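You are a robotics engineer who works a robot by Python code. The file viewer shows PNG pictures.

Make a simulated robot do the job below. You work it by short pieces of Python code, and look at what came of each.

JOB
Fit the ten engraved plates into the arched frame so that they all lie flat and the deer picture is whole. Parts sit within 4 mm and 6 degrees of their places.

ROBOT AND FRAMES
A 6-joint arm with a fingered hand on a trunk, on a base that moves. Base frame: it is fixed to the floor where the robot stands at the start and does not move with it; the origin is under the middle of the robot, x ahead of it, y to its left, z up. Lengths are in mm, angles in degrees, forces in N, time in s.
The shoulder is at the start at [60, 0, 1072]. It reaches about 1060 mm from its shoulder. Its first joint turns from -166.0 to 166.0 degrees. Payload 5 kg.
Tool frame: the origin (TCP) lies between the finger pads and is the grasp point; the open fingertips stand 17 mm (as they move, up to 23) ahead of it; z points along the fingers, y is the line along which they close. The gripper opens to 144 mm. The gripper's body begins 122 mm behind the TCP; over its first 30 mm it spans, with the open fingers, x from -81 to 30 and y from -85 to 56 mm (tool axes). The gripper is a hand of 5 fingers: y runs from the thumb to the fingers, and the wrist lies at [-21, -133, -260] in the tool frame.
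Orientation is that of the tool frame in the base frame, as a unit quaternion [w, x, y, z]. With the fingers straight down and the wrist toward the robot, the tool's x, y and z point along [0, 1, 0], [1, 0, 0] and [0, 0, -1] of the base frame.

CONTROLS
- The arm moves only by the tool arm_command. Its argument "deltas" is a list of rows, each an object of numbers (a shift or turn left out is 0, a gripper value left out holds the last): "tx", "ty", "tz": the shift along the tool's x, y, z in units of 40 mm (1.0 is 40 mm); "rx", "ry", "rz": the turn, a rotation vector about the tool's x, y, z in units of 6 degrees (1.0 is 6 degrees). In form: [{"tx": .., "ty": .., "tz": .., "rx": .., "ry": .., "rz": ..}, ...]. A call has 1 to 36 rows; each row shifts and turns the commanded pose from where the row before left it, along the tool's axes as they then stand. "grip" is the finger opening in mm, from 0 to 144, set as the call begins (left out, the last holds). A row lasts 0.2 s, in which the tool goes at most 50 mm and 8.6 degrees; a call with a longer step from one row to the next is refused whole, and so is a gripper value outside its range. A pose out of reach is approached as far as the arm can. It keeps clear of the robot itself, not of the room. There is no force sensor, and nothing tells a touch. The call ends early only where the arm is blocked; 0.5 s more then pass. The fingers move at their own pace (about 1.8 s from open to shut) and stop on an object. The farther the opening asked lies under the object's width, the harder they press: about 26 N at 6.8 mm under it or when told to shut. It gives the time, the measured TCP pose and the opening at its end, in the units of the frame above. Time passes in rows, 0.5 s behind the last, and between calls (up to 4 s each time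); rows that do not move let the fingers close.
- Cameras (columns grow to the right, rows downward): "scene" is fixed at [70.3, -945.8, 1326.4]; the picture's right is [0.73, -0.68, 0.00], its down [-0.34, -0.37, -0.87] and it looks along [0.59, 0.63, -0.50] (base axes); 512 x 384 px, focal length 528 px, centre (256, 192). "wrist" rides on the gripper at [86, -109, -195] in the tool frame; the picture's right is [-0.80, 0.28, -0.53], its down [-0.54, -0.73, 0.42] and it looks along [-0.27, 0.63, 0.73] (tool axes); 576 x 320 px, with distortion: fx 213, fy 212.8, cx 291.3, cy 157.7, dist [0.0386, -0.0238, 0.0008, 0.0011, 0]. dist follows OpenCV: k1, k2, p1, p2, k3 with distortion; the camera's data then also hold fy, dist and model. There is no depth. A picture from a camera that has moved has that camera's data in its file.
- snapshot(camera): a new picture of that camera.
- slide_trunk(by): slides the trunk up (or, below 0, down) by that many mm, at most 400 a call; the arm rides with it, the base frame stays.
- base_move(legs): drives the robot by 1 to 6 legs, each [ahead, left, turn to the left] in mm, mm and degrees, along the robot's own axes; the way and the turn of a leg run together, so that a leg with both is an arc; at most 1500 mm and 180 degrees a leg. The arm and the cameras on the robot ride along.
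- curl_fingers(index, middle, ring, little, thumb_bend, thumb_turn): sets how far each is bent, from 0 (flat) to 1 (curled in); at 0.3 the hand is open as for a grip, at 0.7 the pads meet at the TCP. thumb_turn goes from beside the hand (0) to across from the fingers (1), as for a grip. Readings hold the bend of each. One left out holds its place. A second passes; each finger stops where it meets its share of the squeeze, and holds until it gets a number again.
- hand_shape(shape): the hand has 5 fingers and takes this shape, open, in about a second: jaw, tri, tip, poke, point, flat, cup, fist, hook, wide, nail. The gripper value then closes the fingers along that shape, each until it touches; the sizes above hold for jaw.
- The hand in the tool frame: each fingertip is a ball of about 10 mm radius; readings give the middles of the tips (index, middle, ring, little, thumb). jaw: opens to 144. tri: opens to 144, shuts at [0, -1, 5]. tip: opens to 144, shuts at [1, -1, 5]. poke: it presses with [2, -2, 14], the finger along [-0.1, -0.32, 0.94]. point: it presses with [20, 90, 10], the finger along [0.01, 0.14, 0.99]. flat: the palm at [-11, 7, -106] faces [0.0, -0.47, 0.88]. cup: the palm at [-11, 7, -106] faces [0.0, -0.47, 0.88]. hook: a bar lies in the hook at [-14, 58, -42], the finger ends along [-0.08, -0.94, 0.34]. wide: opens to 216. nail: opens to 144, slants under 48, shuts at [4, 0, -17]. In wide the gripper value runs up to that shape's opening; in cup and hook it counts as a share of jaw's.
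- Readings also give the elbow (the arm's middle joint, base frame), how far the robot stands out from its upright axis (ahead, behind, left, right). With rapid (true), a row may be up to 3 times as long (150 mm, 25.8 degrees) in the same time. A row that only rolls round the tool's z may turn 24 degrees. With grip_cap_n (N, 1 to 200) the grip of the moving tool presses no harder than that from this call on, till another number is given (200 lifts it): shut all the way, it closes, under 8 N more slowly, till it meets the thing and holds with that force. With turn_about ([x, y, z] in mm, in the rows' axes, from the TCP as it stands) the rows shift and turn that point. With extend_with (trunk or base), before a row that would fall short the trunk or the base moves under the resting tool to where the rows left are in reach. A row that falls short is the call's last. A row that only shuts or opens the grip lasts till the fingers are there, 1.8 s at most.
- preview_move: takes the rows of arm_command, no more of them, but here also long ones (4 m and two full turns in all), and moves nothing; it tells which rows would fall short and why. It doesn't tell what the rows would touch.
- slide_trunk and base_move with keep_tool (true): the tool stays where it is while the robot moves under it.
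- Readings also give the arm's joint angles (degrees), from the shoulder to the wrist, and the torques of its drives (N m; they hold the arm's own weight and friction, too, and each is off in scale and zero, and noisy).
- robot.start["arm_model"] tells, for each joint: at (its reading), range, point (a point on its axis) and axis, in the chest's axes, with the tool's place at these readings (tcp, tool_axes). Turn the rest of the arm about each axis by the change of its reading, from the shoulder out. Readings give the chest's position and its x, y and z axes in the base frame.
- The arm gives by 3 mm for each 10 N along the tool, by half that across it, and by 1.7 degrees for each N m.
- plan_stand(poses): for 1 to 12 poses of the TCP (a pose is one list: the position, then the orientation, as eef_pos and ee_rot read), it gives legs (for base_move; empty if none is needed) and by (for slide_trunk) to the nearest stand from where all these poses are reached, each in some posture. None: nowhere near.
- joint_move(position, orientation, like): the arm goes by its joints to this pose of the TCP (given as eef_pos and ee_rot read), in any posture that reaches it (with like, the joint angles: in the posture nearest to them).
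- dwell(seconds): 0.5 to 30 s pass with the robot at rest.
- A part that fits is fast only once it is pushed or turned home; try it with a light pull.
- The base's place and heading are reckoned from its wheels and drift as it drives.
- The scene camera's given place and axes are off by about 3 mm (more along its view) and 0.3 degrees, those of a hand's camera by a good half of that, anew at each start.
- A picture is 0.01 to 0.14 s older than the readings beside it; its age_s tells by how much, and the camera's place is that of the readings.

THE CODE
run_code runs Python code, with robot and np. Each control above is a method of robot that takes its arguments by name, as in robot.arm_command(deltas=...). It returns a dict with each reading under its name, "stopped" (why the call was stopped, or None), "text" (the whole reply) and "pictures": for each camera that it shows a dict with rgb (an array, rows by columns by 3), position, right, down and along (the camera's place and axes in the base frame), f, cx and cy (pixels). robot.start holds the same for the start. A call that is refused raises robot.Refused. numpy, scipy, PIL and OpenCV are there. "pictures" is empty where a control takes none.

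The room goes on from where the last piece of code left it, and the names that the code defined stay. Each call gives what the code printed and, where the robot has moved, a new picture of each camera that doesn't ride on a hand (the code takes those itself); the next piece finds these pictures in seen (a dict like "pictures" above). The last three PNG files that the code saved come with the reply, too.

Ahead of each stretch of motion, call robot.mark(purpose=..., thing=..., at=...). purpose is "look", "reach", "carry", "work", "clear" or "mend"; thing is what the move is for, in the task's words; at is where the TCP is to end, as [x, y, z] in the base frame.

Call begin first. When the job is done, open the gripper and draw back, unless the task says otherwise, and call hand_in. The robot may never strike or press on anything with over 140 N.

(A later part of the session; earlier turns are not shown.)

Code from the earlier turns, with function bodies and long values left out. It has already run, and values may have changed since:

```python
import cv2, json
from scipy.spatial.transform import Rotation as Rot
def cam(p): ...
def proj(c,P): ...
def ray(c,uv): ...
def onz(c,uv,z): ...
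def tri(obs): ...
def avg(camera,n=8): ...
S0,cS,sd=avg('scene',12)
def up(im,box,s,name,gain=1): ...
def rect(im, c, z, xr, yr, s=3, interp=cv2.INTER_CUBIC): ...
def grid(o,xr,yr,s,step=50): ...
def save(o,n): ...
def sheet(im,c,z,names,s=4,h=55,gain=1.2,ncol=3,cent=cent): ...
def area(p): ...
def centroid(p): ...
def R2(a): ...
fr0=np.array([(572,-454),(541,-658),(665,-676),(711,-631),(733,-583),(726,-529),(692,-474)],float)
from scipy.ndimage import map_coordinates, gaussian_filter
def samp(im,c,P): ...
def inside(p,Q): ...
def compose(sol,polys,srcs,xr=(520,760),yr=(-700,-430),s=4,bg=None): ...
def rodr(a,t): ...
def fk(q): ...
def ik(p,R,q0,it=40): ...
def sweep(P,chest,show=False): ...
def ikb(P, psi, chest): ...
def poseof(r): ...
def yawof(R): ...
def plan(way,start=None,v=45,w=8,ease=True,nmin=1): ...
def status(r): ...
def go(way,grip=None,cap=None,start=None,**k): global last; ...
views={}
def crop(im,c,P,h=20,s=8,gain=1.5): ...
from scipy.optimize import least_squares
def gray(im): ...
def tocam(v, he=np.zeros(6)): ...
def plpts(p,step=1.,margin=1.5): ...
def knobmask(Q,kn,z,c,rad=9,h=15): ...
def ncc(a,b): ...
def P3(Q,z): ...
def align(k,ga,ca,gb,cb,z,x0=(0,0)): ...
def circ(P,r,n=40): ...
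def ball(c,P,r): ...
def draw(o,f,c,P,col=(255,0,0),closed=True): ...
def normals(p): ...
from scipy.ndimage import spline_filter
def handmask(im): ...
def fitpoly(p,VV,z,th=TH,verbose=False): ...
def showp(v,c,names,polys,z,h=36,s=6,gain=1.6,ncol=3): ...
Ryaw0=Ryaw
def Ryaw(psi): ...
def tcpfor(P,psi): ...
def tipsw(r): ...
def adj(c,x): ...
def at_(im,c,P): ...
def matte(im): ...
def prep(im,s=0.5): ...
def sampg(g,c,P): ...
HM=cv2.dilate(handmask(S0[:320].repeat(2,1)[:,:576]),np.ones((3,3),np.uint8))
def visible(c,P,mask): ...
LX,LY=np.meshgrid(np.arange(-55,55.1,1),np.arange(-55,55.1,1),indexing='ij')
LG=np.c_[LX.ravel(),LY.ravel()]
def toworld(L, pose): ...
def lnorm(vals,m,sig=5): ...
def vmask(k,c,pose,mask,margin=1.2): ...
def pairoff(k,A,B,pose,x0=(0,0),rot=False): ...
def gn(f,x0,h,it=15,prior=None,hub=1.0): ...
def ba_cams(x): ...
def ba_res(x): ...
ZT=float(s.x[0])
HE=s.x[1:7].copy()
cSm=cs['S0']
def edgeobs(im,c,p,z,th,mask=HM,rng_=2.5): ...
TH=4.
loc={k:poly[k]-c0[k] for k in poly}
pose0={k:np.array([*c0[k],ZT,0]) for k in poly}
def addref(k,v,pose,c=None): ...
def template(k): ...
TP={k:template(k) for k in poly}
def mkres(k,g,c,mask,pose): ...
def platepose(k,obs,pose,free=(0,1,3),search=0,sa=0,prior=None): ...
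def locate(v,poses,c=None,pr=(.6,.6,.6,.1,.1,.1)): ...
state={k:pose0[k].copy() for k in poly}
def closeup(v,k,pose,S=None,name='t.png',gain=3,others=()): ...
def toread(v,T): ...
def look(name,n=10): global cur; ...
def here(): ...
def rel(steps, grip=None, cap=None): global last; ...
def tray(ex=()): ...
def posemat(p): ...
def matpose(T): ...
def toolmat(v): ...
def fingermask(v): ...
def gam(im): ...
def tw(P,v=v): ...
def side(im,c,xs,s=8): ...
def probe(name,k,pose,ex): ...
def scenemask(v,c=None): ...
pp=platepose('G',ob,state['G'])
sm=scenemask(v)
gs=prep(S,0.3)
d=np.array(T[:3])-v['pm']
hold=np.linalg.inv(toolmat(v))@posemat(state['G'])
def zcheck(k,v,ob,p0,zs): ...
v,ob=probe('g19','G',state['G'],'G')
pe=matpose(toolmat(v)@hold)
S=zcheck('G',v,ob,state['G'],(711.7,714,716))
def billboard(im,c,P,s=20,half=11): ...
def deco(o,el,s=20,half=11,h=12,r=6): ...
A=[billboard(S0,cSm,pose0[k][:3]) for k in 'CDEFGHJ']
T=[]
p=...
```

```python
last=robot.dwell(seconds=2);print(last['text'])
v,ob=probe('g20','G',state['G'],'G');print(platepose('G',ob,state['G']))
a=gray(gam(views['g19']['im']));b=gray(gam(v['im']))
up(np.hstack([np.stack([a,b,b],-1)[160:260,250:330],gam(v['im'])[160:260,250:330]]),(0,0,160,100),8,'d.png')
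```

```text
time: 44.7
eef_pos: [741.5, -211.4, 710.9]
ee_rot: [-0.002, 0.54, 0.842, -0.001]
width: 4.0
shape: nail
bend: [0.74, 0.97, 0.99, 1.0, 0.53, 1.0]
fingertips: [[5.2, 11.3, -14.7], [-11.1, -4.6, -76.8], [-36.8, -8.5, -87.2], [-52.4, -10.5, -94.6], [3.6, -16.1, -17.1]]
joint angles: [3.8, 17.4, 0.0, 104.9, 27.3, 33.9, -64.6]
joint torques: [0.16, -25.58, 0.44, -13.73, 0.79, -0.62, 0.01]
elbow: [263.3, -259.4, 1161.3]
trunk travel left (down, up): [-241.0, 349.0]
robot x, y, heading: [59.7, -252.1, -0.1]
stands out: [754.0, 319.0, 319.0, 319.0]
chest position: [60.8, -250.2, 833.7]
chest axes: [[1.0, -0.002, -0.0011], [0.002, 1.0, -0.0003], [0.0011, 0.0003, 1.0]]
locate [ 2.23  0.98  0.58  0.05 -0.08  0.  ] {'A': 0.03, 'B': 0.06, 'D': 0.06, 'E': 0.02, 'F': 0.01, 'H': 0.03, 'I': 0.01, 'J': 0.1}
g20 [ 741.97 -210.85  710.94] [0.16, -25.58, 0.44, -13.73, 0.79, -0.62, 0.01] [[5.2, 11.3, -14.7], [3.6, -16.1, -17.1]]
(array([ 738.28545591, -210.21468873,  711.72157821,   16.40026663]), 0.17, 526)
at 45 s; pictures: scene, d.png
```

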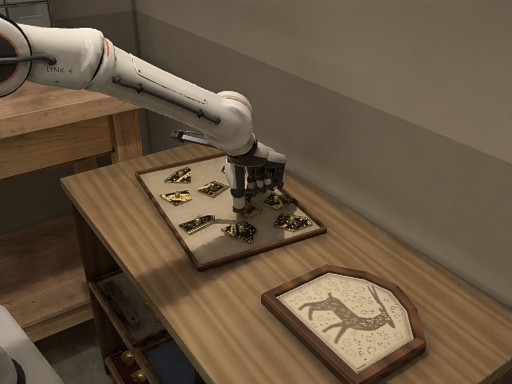

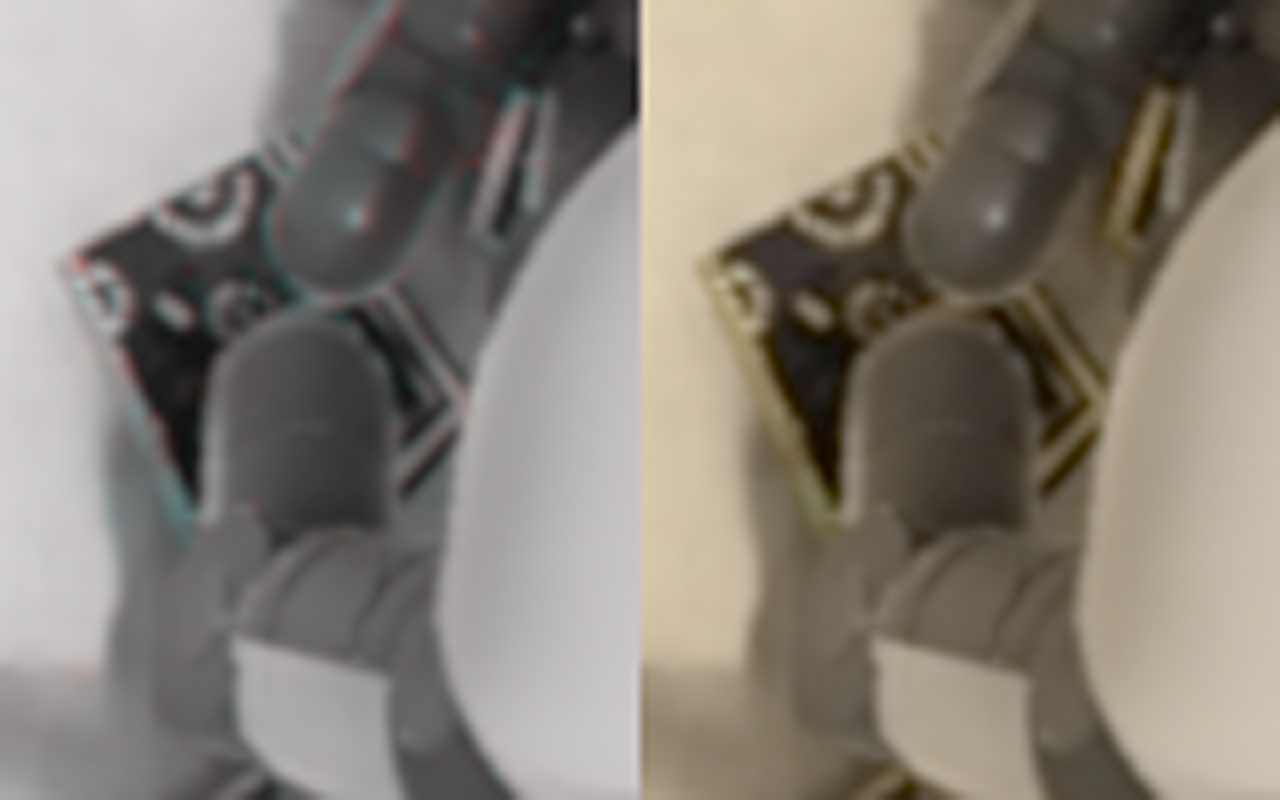

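```python
state['G']=platepose('G',ob,state['G'])[0]
GP=np.array([4.3,-1.5,0])
T=tcpfor([*state['G'][:2],705.0],25);d=np.array(T[:3])-v['pm'];print(d)
robot.mark(purpose='mend',thing='plate G knob (full squeeze)',at=[round(float(a)) for a in T[:3]])
rel([(0,0,0),(0,0,0),(d[0],d[1],-2.5),(0,0,d[2]+2.5)],grip=18,cap=200)
v,ob=probe('g21','G',state['G'],'G');state['G']=platepose('G',ob,state['G'])[0];print(state['G'])
rel([(0,0,0)]*5,grip=0)
v,ob=probe('g22','G',state['G'],'G');state['G']=platepose('G',ob,state['G'])[0];print(state['G'])
hold=np.linalg.inv(toolmat(v))@posemat(state['G']);print(np.round(hold[:3,3],2))
robot.mark(purpose='carry',thing='plate G',at=[575,-635,715])
rel([(0,0,3),(0,0,3)])
v,ob=probe('g23','G',state['G'],'G');pe=matpose(toolmat(v)@hold);print(np.round(pe,2))
S=zcheck('G',v,ob,state['G'],(711.7,714,716,718))
up(np.hstack([gam(views[n]['im'])[160:260,250:330] for n in ['g21','g22','g23']]),(0,0,240,100),6.5,'d.png')
```

```text
[-0.50636439 -2.63251192 -5.93531527]
t 46.6 pos [ 741.1 -213.6  706.4] yaw 24.65 tilt [-0.25  0.03] w 17.7 stop None q [4.1, 17.7, 0.0, 105.3, 28.4, 33.5, -65.8] chest 833.8
locate [ 0.43 -0.21  1.    0.03 -0.09 -0.12] {'A': 0.03, 'B': 0.06, 'D': 0.14, 'E': 0.02, 'F': 0.01, 'H': 0.03, 'I': 0.01, 'J': 0.09}
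g21 [ 741.47 -213.08  706.03] [0.37, -25.57, 1.3, -13.73, 0.87, -0.8, -0.06] [[4.2, 19.5, -16.5], [3.0, -20.8, -17.1]]
[ 738.01315942 -210.16994323  711.72157821   15.94927551]
t 48.3 pos [ 741.  -213.6  706.1] yaw 24.65 tilt [-0.25  0.03] w 5.2 stop None q [4.1, 17.7, 0.0, 105.3, 28.5, 33.5, -65.9] chest 833.7
locate [ 0.52 -0.2   0.95  0.03 -0.1  -0.12] {'A': 0.02, 'B': 0.06, 'D': 0.1, 'E': 0.02, 'F': 0.01, 'H': 0.02, 'I': 0.01, 'J': 0.09}
g22 [ 741.47 -213.1   705.74] [0.37, -25.77, 1.51, -14.03, 0.75, -0.9, -0.05] [[4.4, 12.2, -15.9], [3.3, -14.9, -18.6]]
[ 738.07279196 -210.30118115  711.72157821   14.119687  ]
[ 3.96 -1.93 -5.97]
t 49.1 pos [ 740.9 -213.9  711.7] yaw 24.65 tilt [-0.32 -0.07] w 5.3 stop None q [4.0, 17.2, 0.0, 105.0, 27.4, 34.1, -64.9] chest 833.7
locate [ 0.52 -0.12  0.49 -0.05  0.01 -0.04] {'A': 0.03, 'B': 0.06, 'D': 0.08, 'E': 0.02, 'F': 0.01, 'H': 0.03, 'I': 0.01, 'J': 0.09}
g23 [ 741.69 -213.02  711.73] [-0.23, -28.26, 1.08, -14.23, 0.9, -0.79, 0.16] [[4.4, 12.2, -15.9], [3.3, -14.9, -18.6]]
[ 7.3829e+02 -2.1021e+02  7.1771e+02  1.4070e+01 -4.0000e-02 -1.0000e-02]
711.7 [ 742.1  -210.45  711.7    12.81] (0.24, 571) [2.21 6.67 0.   4.37] (0.63, 762)
714 [ 740.62 -210.32  714.     12.95] (0.22, 570) [1.28 3.99 0.   3.6 ] (0.63, 744)
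716 [ 739.29 -210.19  716.     13.01] (0.21, 561) [0.83 1.95 0.   1.41] (0.62, 730)
718 [ 738.01 -210.08  718.     13.17] (0.21, 559) [-0.1  -0.47  0.    1.08] (0.62, 705)
at 49 s; pictures: scene, d.png
```

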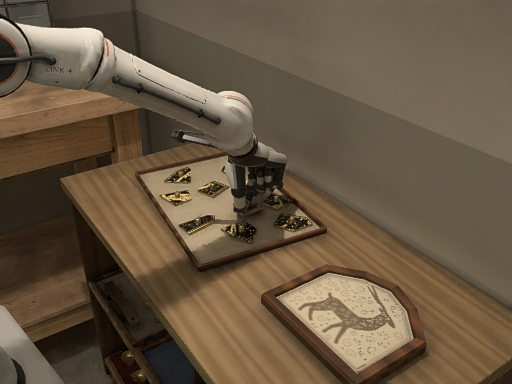

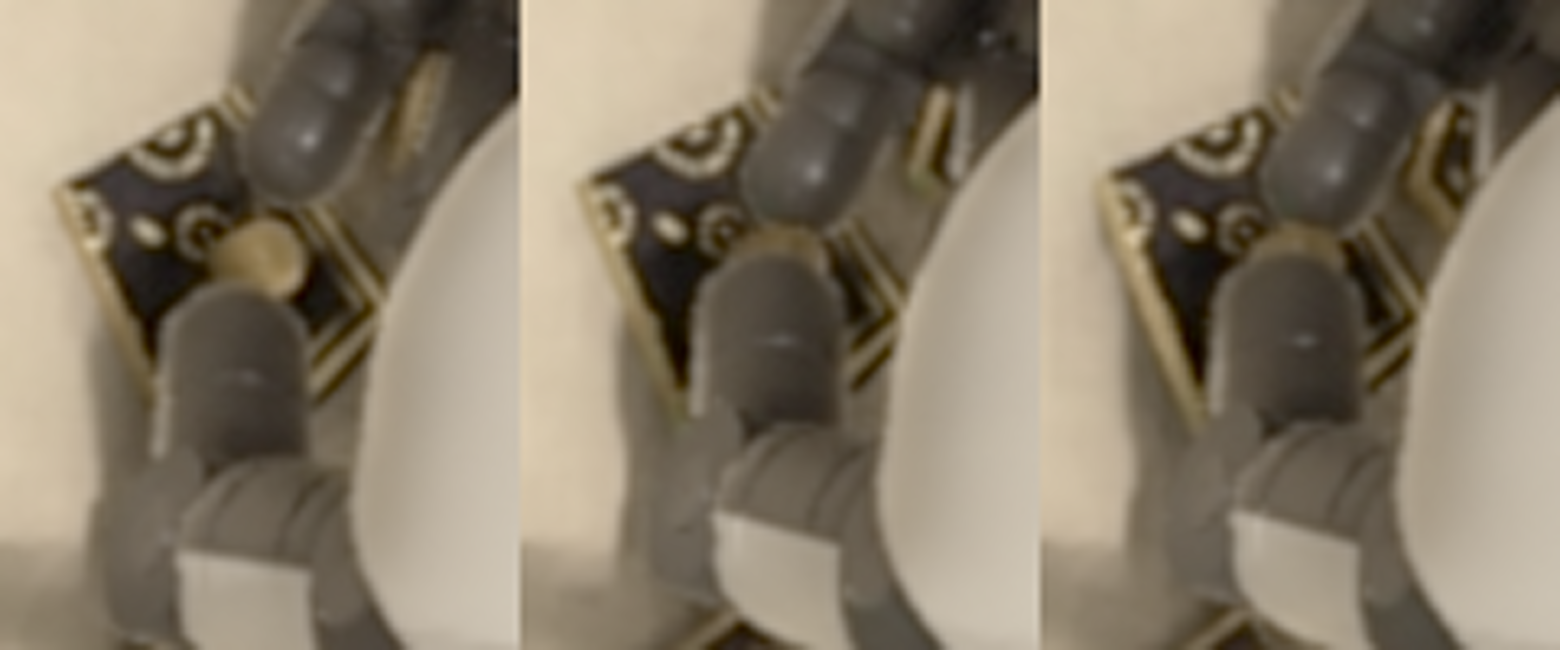

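```python
pG=platepose('G',ob,pe,free=(0,1,3,4,5));print(pG)
for n in ['W1']: views[n]['g']=prep(views[n]['im']);views[n]['m']=HM;views[n]['cm']=tocam(views[n],HE)
def patch(g,c,ctr,z,h=30,dx=(0,0)):
    m=(np.abs(LG)<=h).all(1);return lnorm(sampg(g,c,P3(LG[m]+ctr+dx,z)),m,8)
gS0=views['S0']['g']
for z in (710,714,718,722):
    out=[]
    for n,ctr,h in [('W1',(620,-560),45),('W1',(660,-610),30),('a1',(640,-520),25)]:
        a=patch(gS0,cSm,np.array(ctr),z,h);f=lambda x:patch(views[n]['g'],views[n]['cm'],np.array(ctr),z,h,x)-a
        x0=min([(i,j) for i in range(-10,11,2) for j in range(-16,17,2)],key=lambda x:np.mean(f(np.array(x,float))**2));x=gn(f,x0,[.2,.2]);out.append((np.round(x,2).tolist(),round(float(np.mean(f(x)**2)),2)))
    print(z,out)
```

```text
(array([ 7.38504263e+02, -2.10111247e+02,  7.17709641e+02,  1.29658984e+01,
       -1.55026456e+00, -6.92332283e-01]), 0.2, 556)
710 [([-0.49, -3.88], 0.17), ([-0.65, -3.72], 0.32), ([-4.01, -11.73], 0.28)]
714 [([-0.67, -1.63], 0.17), ([-0.95, -1.26], 0.32), ([-1.84, -5.39], 0.15)]
718 [([-0.88, 0.62], 0.17), ([-1.17, 1.13], 0.31), ([0.32, 0.99], 0.09)]
722 [([-1.13, 2.86], 0.17), ([-1.45, 3.48], 0.32), ([2.36, 7.29], 0.08)]
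at 49 s; pictures: none, as the robot has not moved
```

```python
ZF=717.3
frm=onz(cSm,proj(cS,P3(fr0,710)),ZF)[:,:2];print(np.round(frm,1))
hold=np.linalg.inv(toolmat(v))@posemat(np.r_[pG[0][:4],0,0])
def tcp_for_plate(pose4,hold,yaw_hint):
    # level tool pose that puts the held plate at pose4 (x,y,z,rot)
    a0=np.degrees(np.arctan2(*(Ryaw0(0)@hold[:3,:3])[[1,0],0]));psi=(pose4[3]-a0-yaw_hint+180)%360-180+yaw_hint
    return (*(np.array(pose4[:3])-Ryaw0(psi)@hold[:3,3]),psi)
e=frm[0]-frm[1];fa=np.degrees(np.arctan2(e[1],e[0]))-90;print(fa)
Gc=frm[1]+R2(fa)@[1.5,1.5]-R2(-80)@loc['G'][1];print(Gc)
T=tcp_for_plate([*Gc,742,-80],hold,-60);print(T)
p,R=v['p'],v['R']
way=[(p[0],p[1],732,24.7),(p[0]-14,p[1]-35,748,17),(T[0]+14,T[1]+35,748,T[3]+8),T]
print(robot.preview_move(deltas=plan(way,start=(p,R),v=40,w=7))['text'])
robot.mark(purpose='carry',thing='plate G',at=[round(float(a)) for a in T[:3]])
go(way,start=(p,R),v=40,w=7);print(last['fingertips'])
v=look('g24');v['m']=fingermask(v);v['cm']=tocam(v,HE);v['pm']=v['p'];v['Rm']=v['R']
up(v['im'],(0,0,576,320),2.5,'w.png',1.5)
xr=(520,770);yr=(-720,-430);save(grid(rect(v['im']*1.5,v['cm'],ZF,xr,yr,4),xr,yr,4),'r1.png')
S,_,_=avg('scene',6);closeup(v,'G',matpose(toolmat(v)@hold),S)
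```

```text
[[ 568.5 -463.1]
 [ 535.8 -664.2]
 [ 657.9 -683.1]
 [ 703.7 -639.1]
 [ 725.9 -591.9]
 [ 719.6 -538.5]
 [ 686.7 -483.9]]
-9.221264270968888
[ 566.47451055 -642.73959406]
(np.float64(563.4172595940954), np.float64(-645.7852232485595), np.float64(736.0248985279904), np.float64(-68.28373362752166))
every row is in reach
fingertips at the last pose, as now bent (base frame): [[572.0, -655.0, 752.0], [550.0, -648.0, 819.0], [526.0, -653.0, 829.0], [511.0, -658.0, 836.0], [560.0, -631.0, 754.0]]
t 53.1 pos [ 562.1 -647.1  735.2] yaw -68.21 tilt [ 0.04 -0.23] w 4.6 stop None q [36.6, 9.0, 0.0, 112.4, -46.8, 36.3, 50.0] chest 833.7
[[4.4, 12.2, -15.9], [-12.4, -2.7, -82.5], [-35.5, -5.6, -92.6], [-52.4, -8.3, -100.5], [3.2, -14.8, -17.9]]
at 53 s; pictures: scene, w.png, r1.png, t.png
```

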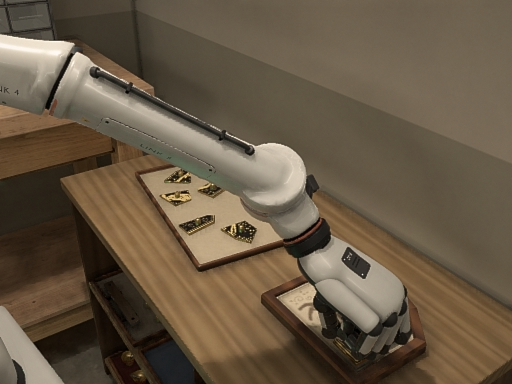

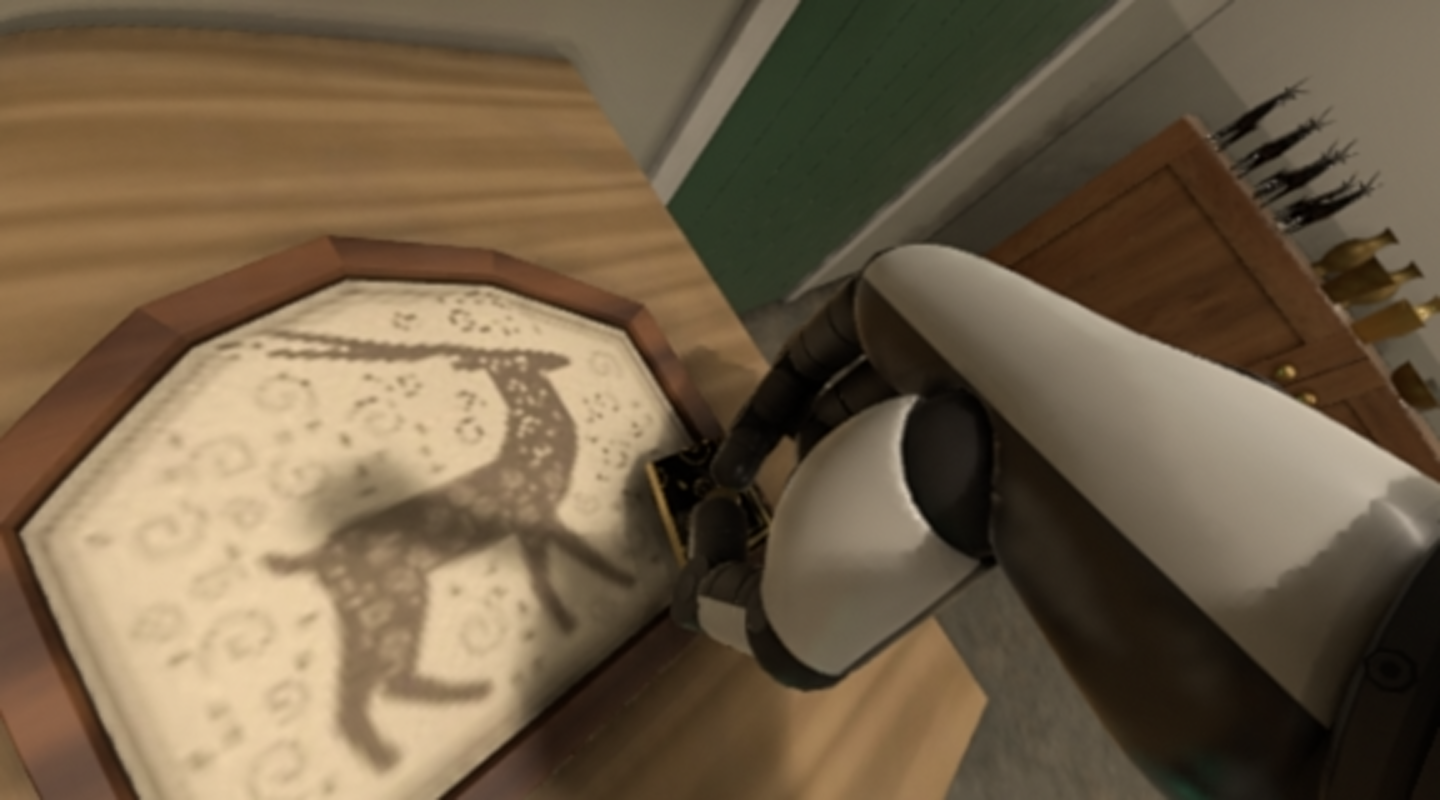

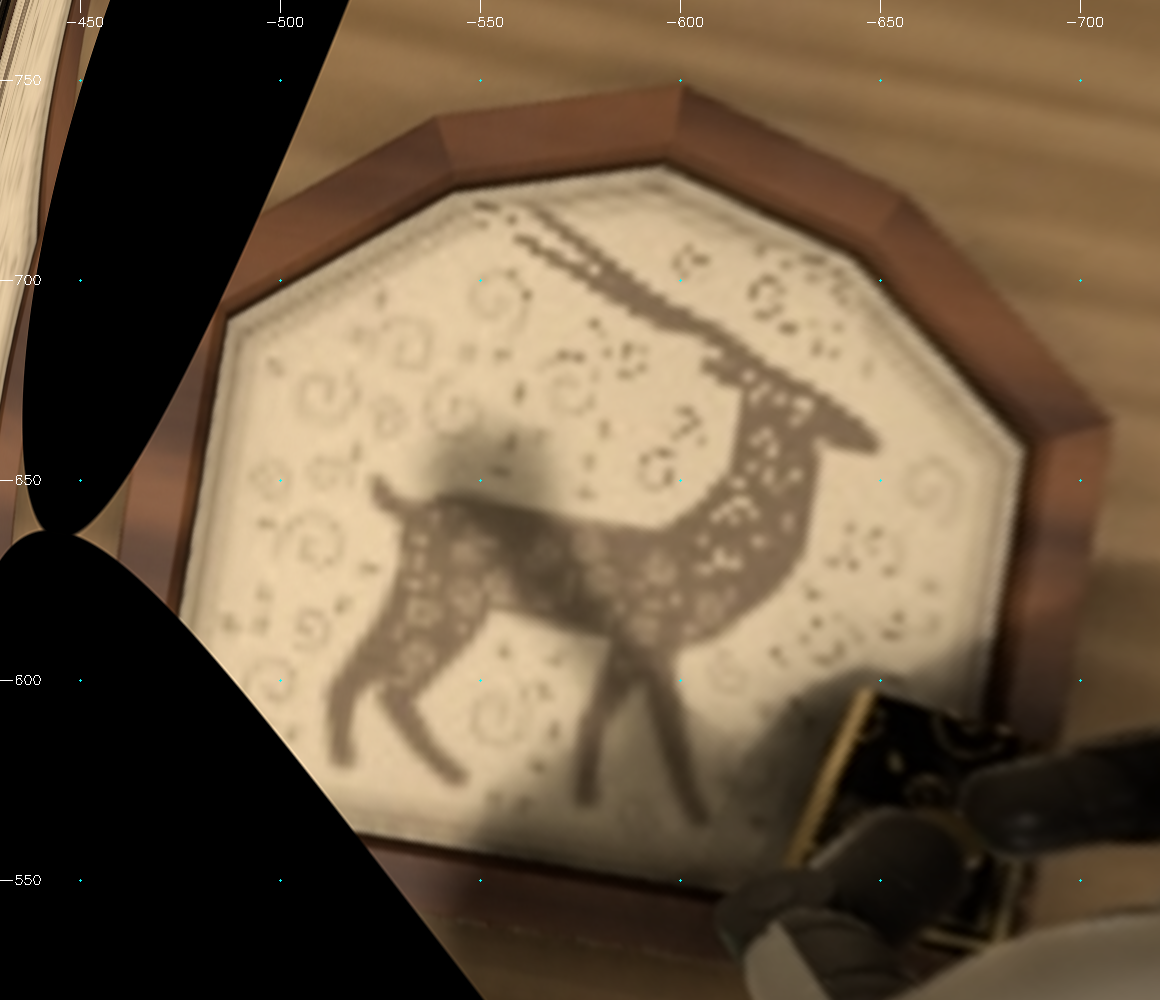

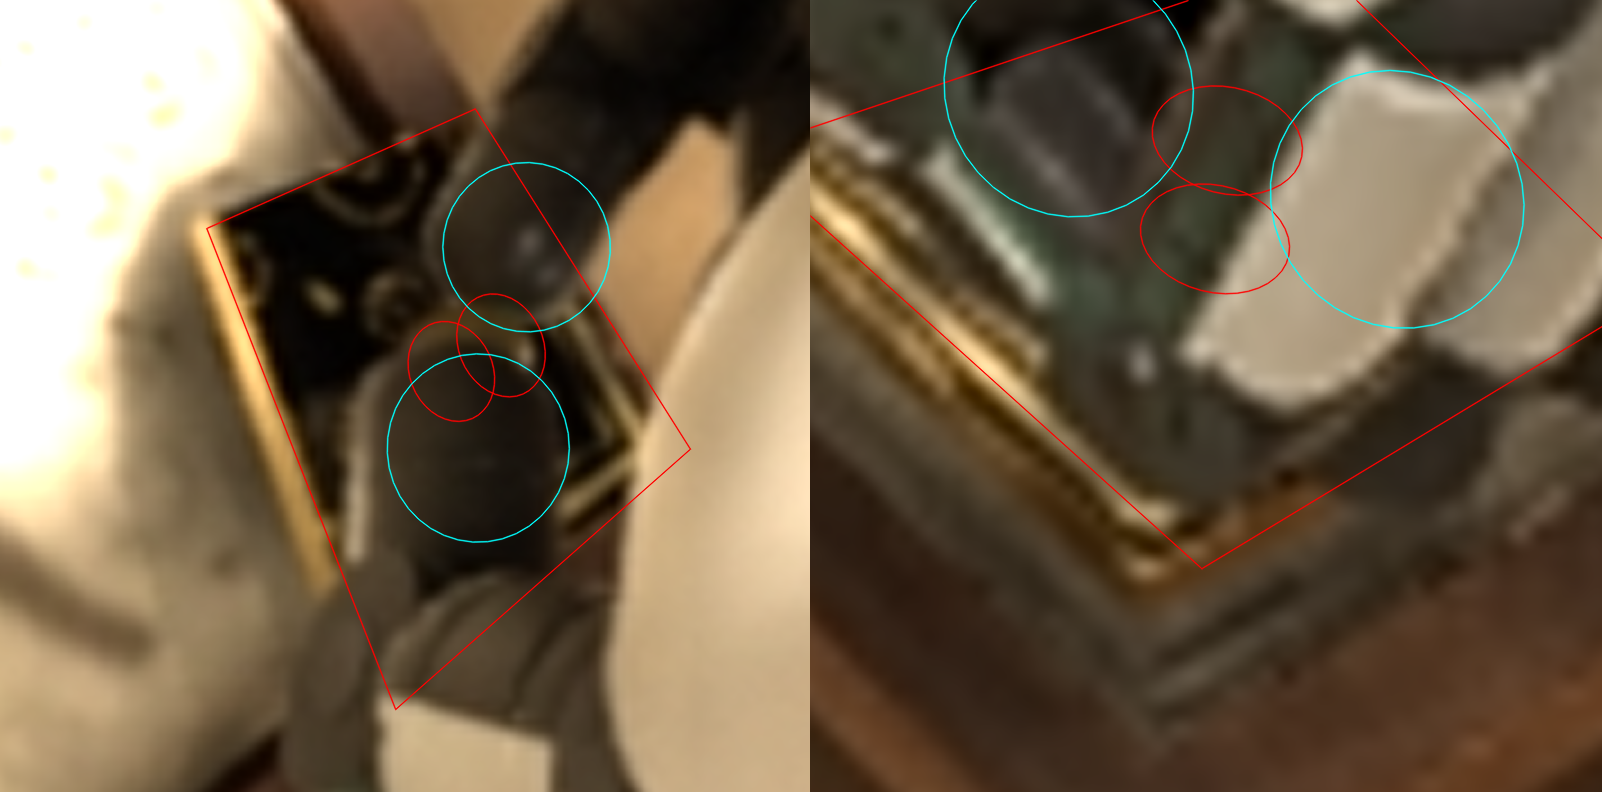

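```python
v=views['g24']
ctrs=[(x,y) for x in range(580,721,22) for y in range(-670,-480,22) if inside(frm+[2,-3],np.array([[x,y]],float))[0]>17]
cor=[]
for ctr in ctrs:
    ctr=np.array(ctr,float);Pq=P3(LG[(np.abs(LG)<=14).all(1)]+ctr,ZF)
    if not visible(v['cm'],Pq,v['m']).all():continue
    a=patch(v['g'],v['cm'],ctr,ZF,14);f=lambda x:patch(gS0,cSm,ctr,ZF,14,x)-a
    x0=min([(i,j) for i in range(-5,2) for j in range(0,7)],key=lambda x:np.mean(f(np.array(x,float))**2));x=gn(f,x0,[.2,.2]);q=np.mean(f(x)**2)
    if q<0.55: cor.append((proj(v['cm'],np.r_[ctr,ZF])[0],proj(cSm,np.r_[ctr+x,ZF])[0],q,*ctr,*x))
print(len(cor),np.round([c[3:] for c in cor],1)[::3])
UW=np.array([c[0] for c in cor]);US=np.array([c[1] for c in cor])
def wadj(v,c,x):
    d=adj(c,x);d['C']=v['p']+Rot.from_rotvec(np.radians(x[3:])).apply(c['C']-v['p'])+x[:3];return d
def fr(x):
    cw=wadj(v,v['cm'],x[1:7]);cs_=adj(cSm,x[7:])
    return np.r_[(onz(cw,UW,x[0])-onz(cs_,US,x[0]))[:,:2].ravel()/0.25,x[1:7]/[.7,.7,.6,.07,.07,.07],x[7:]/[2.5,2.5,1.5,.15,.15,.25]]
s=least_squares(fr,np.r_[ZF,np.zeros(12)],loss='soft_l1');print(np.round(s.x,2),np.sqrt(np.mean(s.fun[:-12]**2))*.25,np.sqrt(np.diag(np.linalg.inv(s.jac.T@s.jac)))[0])
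ZF=float(s.x[0]);cSf=adj(cSm,s.x[7:]);v['cm']=wadj(v,v['cm'],s.x[1:7]);v['pm']=v['p']+s.x[1:4];v['Rm']=Rot.from_rotvec(np.radians(s.x[4:7])).as_matrix()@v['R']
frm=onz(cSf,proj(cS,P3(fr0,710)),ZF)[:,:2]
N=normals(frm);ds=np.arange(-8,10,1.)
for i in range(7):
    a,b=frm[i],frm[(i+1)%7]
    for nm,im,c,m in [('w',v['im'],v['cm'],v['m']),('s',S0,cSf,None)]:
        Q=a+np.outer(np.linspace(.15,.85,30),b-a);ok=visible(c,P3(Q+N[i]*8,ZF),m)&visible(c,P3(Q-N[i]*8,ZF),m)
        if ok.sum()>5: print(i,nm,[int(np.median(samp(gray(im),c,P3(Q[ok]+N[i]*d,ZF)))) for d in ds])
```

```text
32 [[ 5.80e+02 -6.04e+02 -2.00e-01  3.00e+00]
 [ 6.02e+02 -6.04e+02 -2.20e+00  2.40e+00]
 [ 6.02e+02 -5.38e+02 -2.00e+00  2.40e+00]
 [ 6.24e+02 -6.26e+02 -2.40e+00  2.80e+00]
 [ 6.24e+02 -5.60e+02 -2.10e+00  2.40e+00]
 [ 6.46e+02 -6.48e+02 -2.30e+00  3.10e+00]
 [ 6.46e+02 -5.82e+02 -2.30e+00  2.60e+00]
 [ 6.46e+02 -5.16e+02 -2.10e+00  2.30e+00]
 [ 6.68e+02 -6.04e+02 -2.40e+00  2.70e+00]
 [ 6.90e+02 -6.26e+02 -2.60e+00  3.00e+00]
 [ 6.90e+02 -5.60e+02 -2.50e+00  2.50e+00]]
[ 7.1897e+02 -1.4000e-01 -2.0000e-02 -1.3000e-01  2.0000e-02  0.0000e+00
 -0.0000e+00  2.3900e+00  2.9000e-01  9.7000e-01 -1.0000e-01 -2.0000e-02
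 -5.0000e-02] 0.27032612125229927 1.1087026205692654
0 w [51, 47, 45, 42, 38, 34, 31, 24, 12, 9, 11, 19, 23, 23, 23, 23, 22, 21]
0 s [170, 163, 161, 163, 155, 126, 88, 71, 67, 67, 68, 67, 67, 67, 68, 71, 73, 76]
1 w [106, 102, 95, 90, 87, 87, 83, 67, 47, 26, 21, 22, 26, 29, 33, 37, 41, 41]
1 s [165, 165, 160, 150, 141, 118, 91, 78, 80, 82, 82, 82, 82, 82, 81, 81, 81, 82]
2 w [113, 108, 106, 109, 112, 110, 97, 72, 47, 36, 38, 45, 50, 54, 58, 60, 61, 62]
2 s [157, 147, 143, 148, 158, 166, 142, 94, 64, 62, 66, 76, 84, 86, 87, 87, 86, 86]
3 w [117, 112, 105, 103, 106, 110, 109, 90, 60, 38, 36, 43, 50, 53, 57, 61, 61, 59]
3 s [161, 154, 147, 146, 153, 163, 164, 145, 107, 71, 57, 62, 71, 77, 81, 85, 86, 85]
4 w [119, 113, 105, 103, 108, 112, 109, 83, 40, 29, 40, 48, 51, 56, 59, 59, 60, 60]
4 s [161, 156, 150, 151, 159, 166, 164, 138, 102, 70, 50, 46, 51, 62, 70, 76, 78, 80]
5 w [121, 115, 107, 106, 110, 113, 112, 90, 35, 36, 47, 52, 57, 62, 63, 62, 62, 61]
5 s [166, 163, 160, 159, 165, 171, 167, 143, 110, 76, 57, 48, 48, 57, 66, 73, 77, 81]
6 w [124, 120, 112, 102, 103, 109, 103, 48, 30, 36, 41, 60, 61, 61, 61, 61, 62, 62]
6 s [167, 162, 155, 151, 158, 160, 149, 114, 74, 49, 40, 45, 53, 60, 66, 74, 79, 82]
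at 53 s; pictures: none, as the robot has not moved
```

```python
ZFm=ZF
def walledges(im,c,m,p,edges=range(7),z=None):
    z=z or ZFm;g=spline_filter(gray(im));N=normals(p);out=[]
    for i in edges:
        a,b=p[i],p[(i+1)%7];L=np.linalg.norm(b-a)
        for t in np.arange(6,L-6,2.):
            q=a+(b-a)*t/L;d=np.arange(-4,3,0.1);Q=P3(q+np.outer(d,N[i]),z)
            if not visible(c,Q,m).all():continue
            pr=np.mean([sampg(g,c,Q+np.r_[(b-a)/L*k,0]) for k in(-1,0,1)],0);gr=np.gradient(pr);j=np.argmin(gr[5:-5])+5
            if -gr[j]/pr[:20].mean()>0.012: out.append((i,*(q+N[i]*d[j])))
    return np.array(out)
Ew=walledges(v['im'],v['cm'],v['m'],frm);Es=walledges(S0,cSf,None,frm,[2,3,4,5,6])
def framepoly(x):
    ox,oy,a,W,Hs,u1,v1,Ht=x
    return np.array([(0,W/2),(0,-W/2),(Hs,-W/2),(v1,-u1),(Ht,0),(v1,u1),(Hs,W/2)])@R2(a).T+[ox,oy]
def fe(x,E):
    p=framepoly(x);N=normals(p);i=E[:,0].astype(int);return ((E[:,1:]-p[i])*N[i]).sum(1)
s=least_squares(lambda x:fe(x,Ew),[555,-566,-9,202,122,51,162,175],loss='soft_l1',f_scale=0.3);FX=s.x;print(np.round(FX,2));frm=framepoly(FX);print(np.round(frm,1),abs(area(frm)))
for E in(Ew,Es):
    r=fe(FX,E);print([(i,int((E[:,0]==i).sum()),round(float(np.median(r[E[:,0]==i])),2),round(float(np.polyfit(np.arange((E[:,0]==i).sum()),r[E[:,0]==i],1)[0]*(E[:,0]==i).sum()),2)) for i in range(7) if (E[:,0]==i).sum()>3])
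# floor print mosaic (1 mm... sampled at 0.5)
FR=((525,745),(-700,-450));fs=2
fx,fy=np.meshgrid(np.arange(*FR[0],1/fs),np.arange(*FR[1],1/fs),indexing='ij');FG=np.c_[fx.ravel(),fy.ravel()]
Ws=sampg(v['g'],v['cm'],P3(FG,ZFm));Ss=sampg(gS0,cSf,P3(FG,ZFm));okw=visible(v['cm'],P3(FG,ZFm),v['m'])&(inside(frm,FG)>-30)
okw&=~((FG[:,0]<612)&(FG[:,1]<-545-(FG[:,0]-550)*1.0))
Mw=okw.reshape(fx.shape)*1.;gainw=gaussian_filter(Ss.reshape(fx.shape)*Mw,10)/(gaussian_filter(Ws.reshape(fx.shape)*Mw,10)+1e-6)
al=np.clip(gaussian_filter(Mw,4)*2-1,0,1);FLOOR=al*Ws.reshape(fx.shape)*gainw+(1-al)*Ss.reshape(fx.shape)
FLs=spline_filter(gaussian_filter(FLOOR,1.0))
def floorv(P): return map_coordinates(FLs,[(P[:,0]-FR[0][0])*fs,(P[:,1]-FR[1][0])*fs],prefilter=False,mode='nearest')
sol0=dict(H=(-174,703,-560),I=(-178,642,-620),B=(-69,584,-599),E=(-141,692,-622),A=(42,640,-567),C=(164,584,-548),F=(161,593,-497),G=(-80,568,-642),J=(-9,631,-661),D=(53,657,-511))
nom={}
for k,(a,x,y) in sol0.items():
    tm,tv=TP[k];m=tm&(inside(loc[k],LG)>2.5);A_=lnorm(tv[m],m);L=LG[m]
    def f(x_):
        Pw=toworld(L,[x_[0],x_[1],0,x_[2]]);return -lnorm(floorv(Pw),m)-A_
    x0=min([(x+i,y+j,a+t) for i in np.arange(-6,6.1,1.5) for j in np.arange(-6,6.1,1.5) for t in(-5,-2.5,0,2.5,5)],key=lambda q:np.mean(f(q)**2))
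    q=gn(f,x0,[.2,.2,.4]);nom[k]=np.array([q[0],q[1],ZFm+TH,q[2]]);print(k,np.round(q,1),round(float(np.mean(f(q)**2)),2))
def layout(P,s=5,name='c.png',tex=True):
    xr,yr=FR;xs=np.arange(xr[1],xr[0],-1/s);ys=np.arange(yr[1],yr[0],-1/s);Y,X=np.meshgrid(ys,xs);Q=np.c_[X.ravel(),Y.ravel()]
    o=np.repeat(floorv(Q)[:,None],3,1)*1.2
    for k,p in P.items():
        L=(Q-p[:2])@R2(p[3]);m=inside(loc[k],L)>0
        if tex:
            tm,tv=TP[k];o[m]=map_coordinates((tv*tm+60*~tm).reshape(LX.shape),(L[m]+55).T,order=1)[:,None]*[1.8,1.5,1]
    o=grid(o.reshape(X.shape+(3,)),xr,yr,s);px=lambda q:np.round(np.c_[(yr[1]-q[:,1])*s,(xr[1]-q[:,0])*s]*16).astype(np.int32)
    for k,p in P.items():
        q=toworld(loc[k],p);cv2.polylines(o,[px(q)],True,(255,0,0),1,cv2.LINE_AA,4);cv2.putText(o,k,tuple(int(a) for a in px(p[None])[0]//16),0,0.8,(0,255,255),2)
    cv2.polylines(o,[px(frm)],True,(0,255,0),1,cv2.LINE_AA,4);save(o,name)
layout(nom)
```

```text
[ 554.6  -566.41   -9.28  199.85  120.07   50.15  159.96  174.93]
[[ 570.7 -467.8]
 [ 538.5 -665. ]
 [ 657.  -684.4]
 [ 704.4 -641.7]
 [ 727.2 -594.6]
 [ 720.6 -542.7]
 [ 689.2 -487.2]] 30732.730630226477
[(0, 45, 0.01, -0.1), (1, 37, -0.01, 0.59), (2, 26, 0.04, -0.01), (3, 20, -0.08, -0.1), (4, 21, 0.07, -0.09), (5, 26, -0.04, 0.01), (6, 32, -0.0, 0.09)]
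[(2, 26, -0.19, -0.01), (3, 20, 0.21, 0.09), (4, 21, 0.54, -0.0), (5, 26, 0.46, 0.15), (6, 54, 0.69, 0.17)]
H [ 696.1 -557.3 -173.2] 0.39
I [ 638.3 -617.7 -175.3] 0.32
B [ 582.5 -596.6  -72.5] 0.23
E [ 688.7 -616.4 -137.9] 0.34
A [ 636.2 -564.    44.1] 0.32
C [ 583.5 -548.1  162.3] 0.31
F [ 597.3 -497.7  159.3] 0.15
G [ 567.8 -644.1  -79.8] 0.41
J [ 629.4 -660.3   -8.7] 0.42
D [ 658.3 -508.9   52.3] 0.39
at 53 s; pictures: c.png
```

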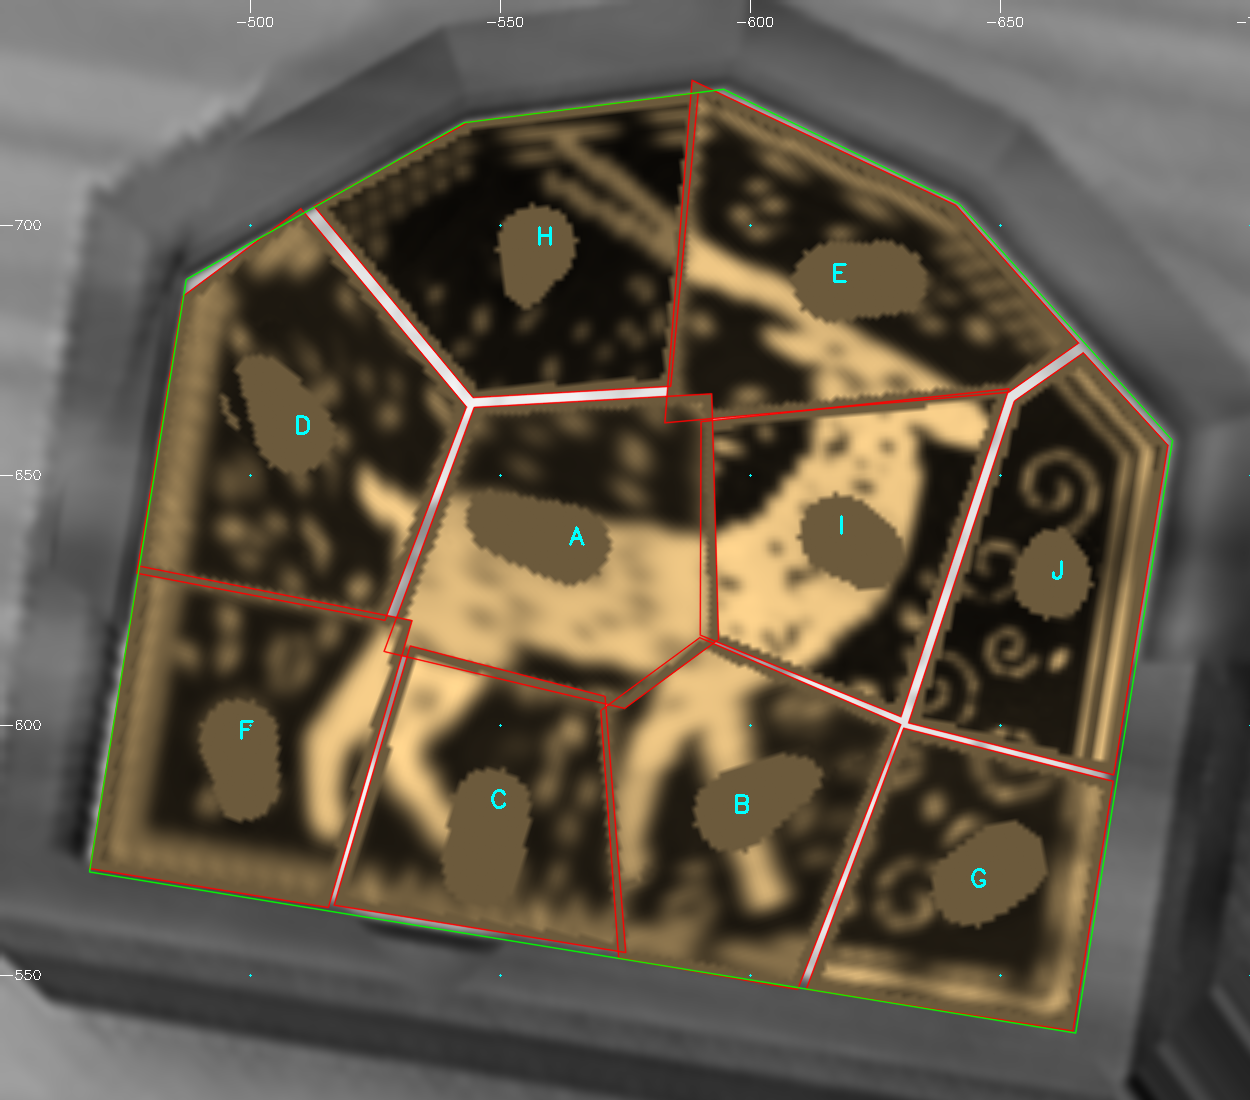

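```python
cSt=cSm
def scam(P): return cSf if P[1]<-430 else cSt
def closeup(v,k,pose,S=None,name='t.png',gain=1,others=(),hs=36):
    o,f=crop(gam(v['im']*gain),v['cm'],pose[:3],h=50,s=8,gain=1);L=[(o,f,v['cm'])]
    if S is not None:
        c=scam(pose);hs=40 if pose[1]<-430 else 25;o2,f2=crop(gam(S*gain*0.8),c,pose[:3],h=hs,s=400//hs,gain=1);L.append((o2,f2,c))
    for o,f,c in L:
        draw(o,f,c,toworld(loc[k],pose))
        for P in others: draw(o,f,c,P,(0,255,0))
    save(np.hstack([a[0] for a in L]),name)
v=views['g24'];ob=[(v['g'],v['cm'],v['m'])]
pe=matpose(toolmat(v)@hold);print(np.round(pe,2),v['pm'])
p1=platepose('G',ob,pe);print(p1);p2=platepose('G',ob,pe,free=(0,1,3,4,5));print(p2)
S,_,_=avg('scene',8)
closeup(v,'G',p1[0],S,others=[P3(frm,ZFm)],gain=1.3)
```

```text
[ 5.6522e+02 -6.4448e+02  7.4234e+02 -7.9930e+01 -3.9000e-01 -9.0000e-02] [ 562.16601672 -647.55522104  736.3828807 ]
(array([ 5.65583271e+02, -6.43899387e+02,  7.42344719e+02, -8.30634574e+01,
       -3.85649900e-01, -8.56922679e-02]), 0.23, 574)
(array([ 5.65565244e+02, -6.43987013e+02,  7.42344719e+02, -8.39161316e+01,
        7.25900246e-01,  1.65949925e+00]), 0.22, 575)
at 53 s; pictures: t.png
```

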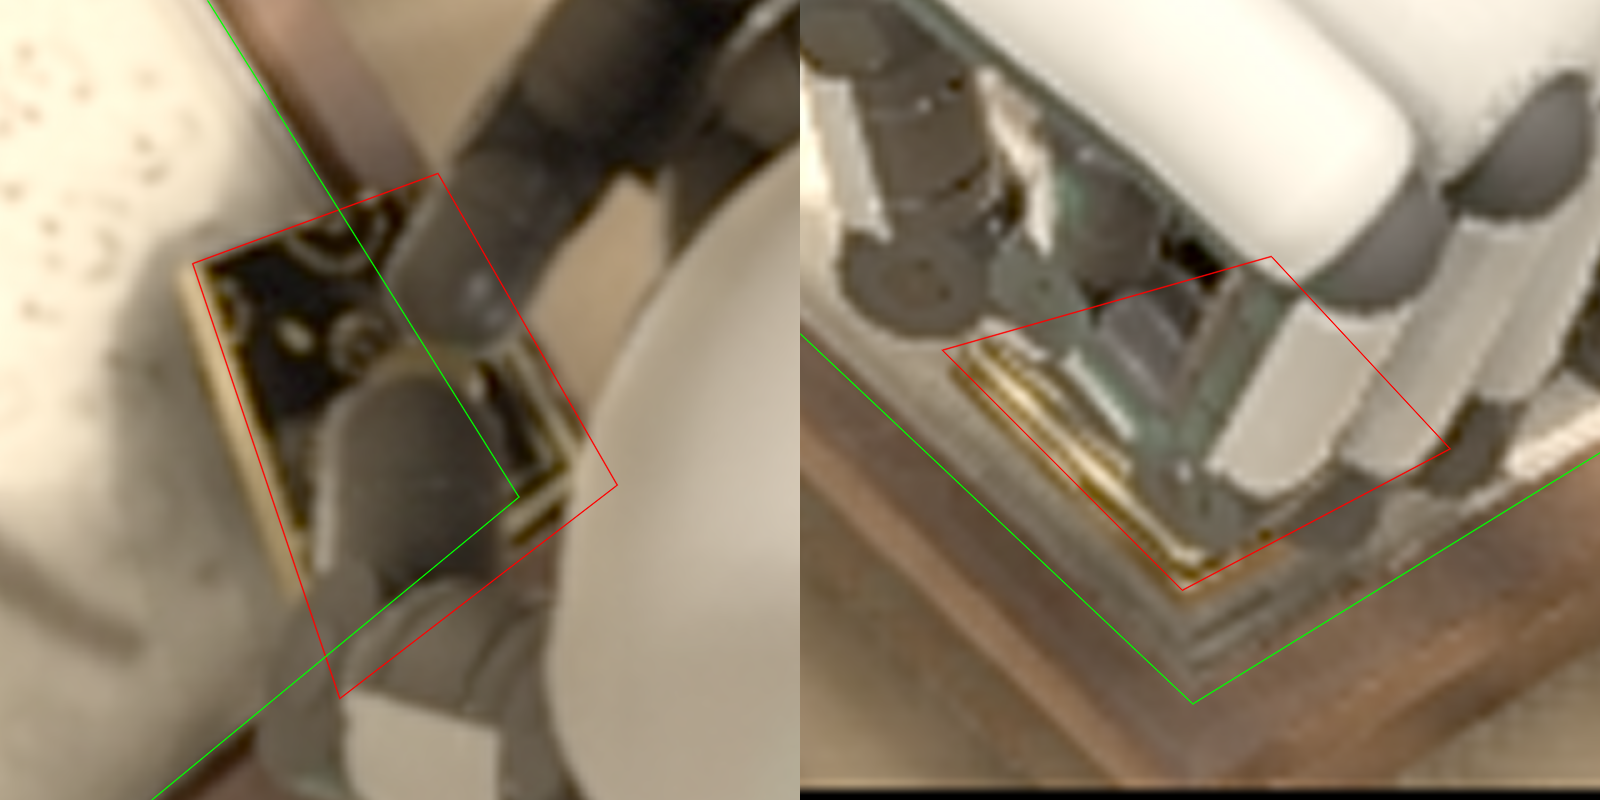

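```python
N=normals(frm);ds=np.arange(10,28,1.);ZR=724.5
for i in range(7):
    a,b=frm[i],frm[(i+1)%7]
    for nm,im,c,m in [('w',v['im'],v['cm'],v['m']),('s',S0,cSf,None)]:
        Q=a+np.outer(np.linspace(.15,.85,30),b-a);ok=visible(c,P3(Q+N[i]*26,ZR),m)&visible(c,P3(Q+N[i]*10,ZR),m)
        if ok.sum()>3: print(i,nm,'slope %.2f'%((a-c['C'][:2])@N[i]/(c['C'][2]-ZR)),[int(np.median(samp(gray(im),c,P3(Q[ok]+N[i]*d,ZR)))) for d in ds])
```

```text
0 w slope 0.18 [21, 22, 23, 24, 25, 26, 29, 28, 28, 29, 30, 32, 33, 34, 35, 36, 37, 39]
0 s slope -0.69 [68, 70, 72, 75, 76, 74, 67, 64, 64, 66, 66, 61, 51, 42, 40, 41, 42, 43]
1 w slope 0.77 [45, 45, 45, 45, 45, 45, 46, 46, 47, 47, 48, 49, 49, 50, 51, 51, 51, 52]
1 s slope -0.58 [80, 80, 80, 81, 77, 63, 48, 42, 42, 42, 42, 39, 37, 35, 34, 32, 31, 30]
2 w slope 0.79 [60, 60, 60, 60, 60, 61, 65, 70, 74, 76, 77, 77, 77, 78, 79, 79, 79, 80]
2 s slope 0.33 [84, 84, 84, 84, 82, 82, 87, 94, 97, 98, 98, 99, 99, 99, 99, 101, 104, 106]
3 w slope 0.72 [55, 54, 53, 52, 50, 50, 56, 69, 74, 75, 73, 72, 72, 73, 73, 74, 74, 75]
3 s slope 0.73 [77, 76, 74, 71, 68, 68, 75, 89, 98, 99, 100, 103, 106, 109, 112, 112, 112, 113]
4 w slope 0.55 [60, 60, 61, 61, 62, 61, 64, 74, 78, 78, 78, 77, 76, 75, 75, 76, 77, 78]
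4 s slope 1.16 [84, 84, 85, 85, 85, 86, 90, 97, 104, 107, 107, 107, 107, 107, 107, 108, 111, 114]
5 w slope 0.43 [50, 49, 49, 48, 49, 48, 59, 74, 73, 73, 73, 73, 74, 75, 75, 76, 76, 77]
5 s slope 1.27 [77, 74, 72, 69, 69, 73, 83, 96, 107, 115, 114, 113, 112, 112, 112, 112, 112, 112]
6 s slope 0.92 [83, 83, 82, 81, 81, 82, 92, 104, 116, 121, 121, 120, 120, 119, 119, 120, 121, 122]
at 53 s; pictures: none, as the robot has not moved
```

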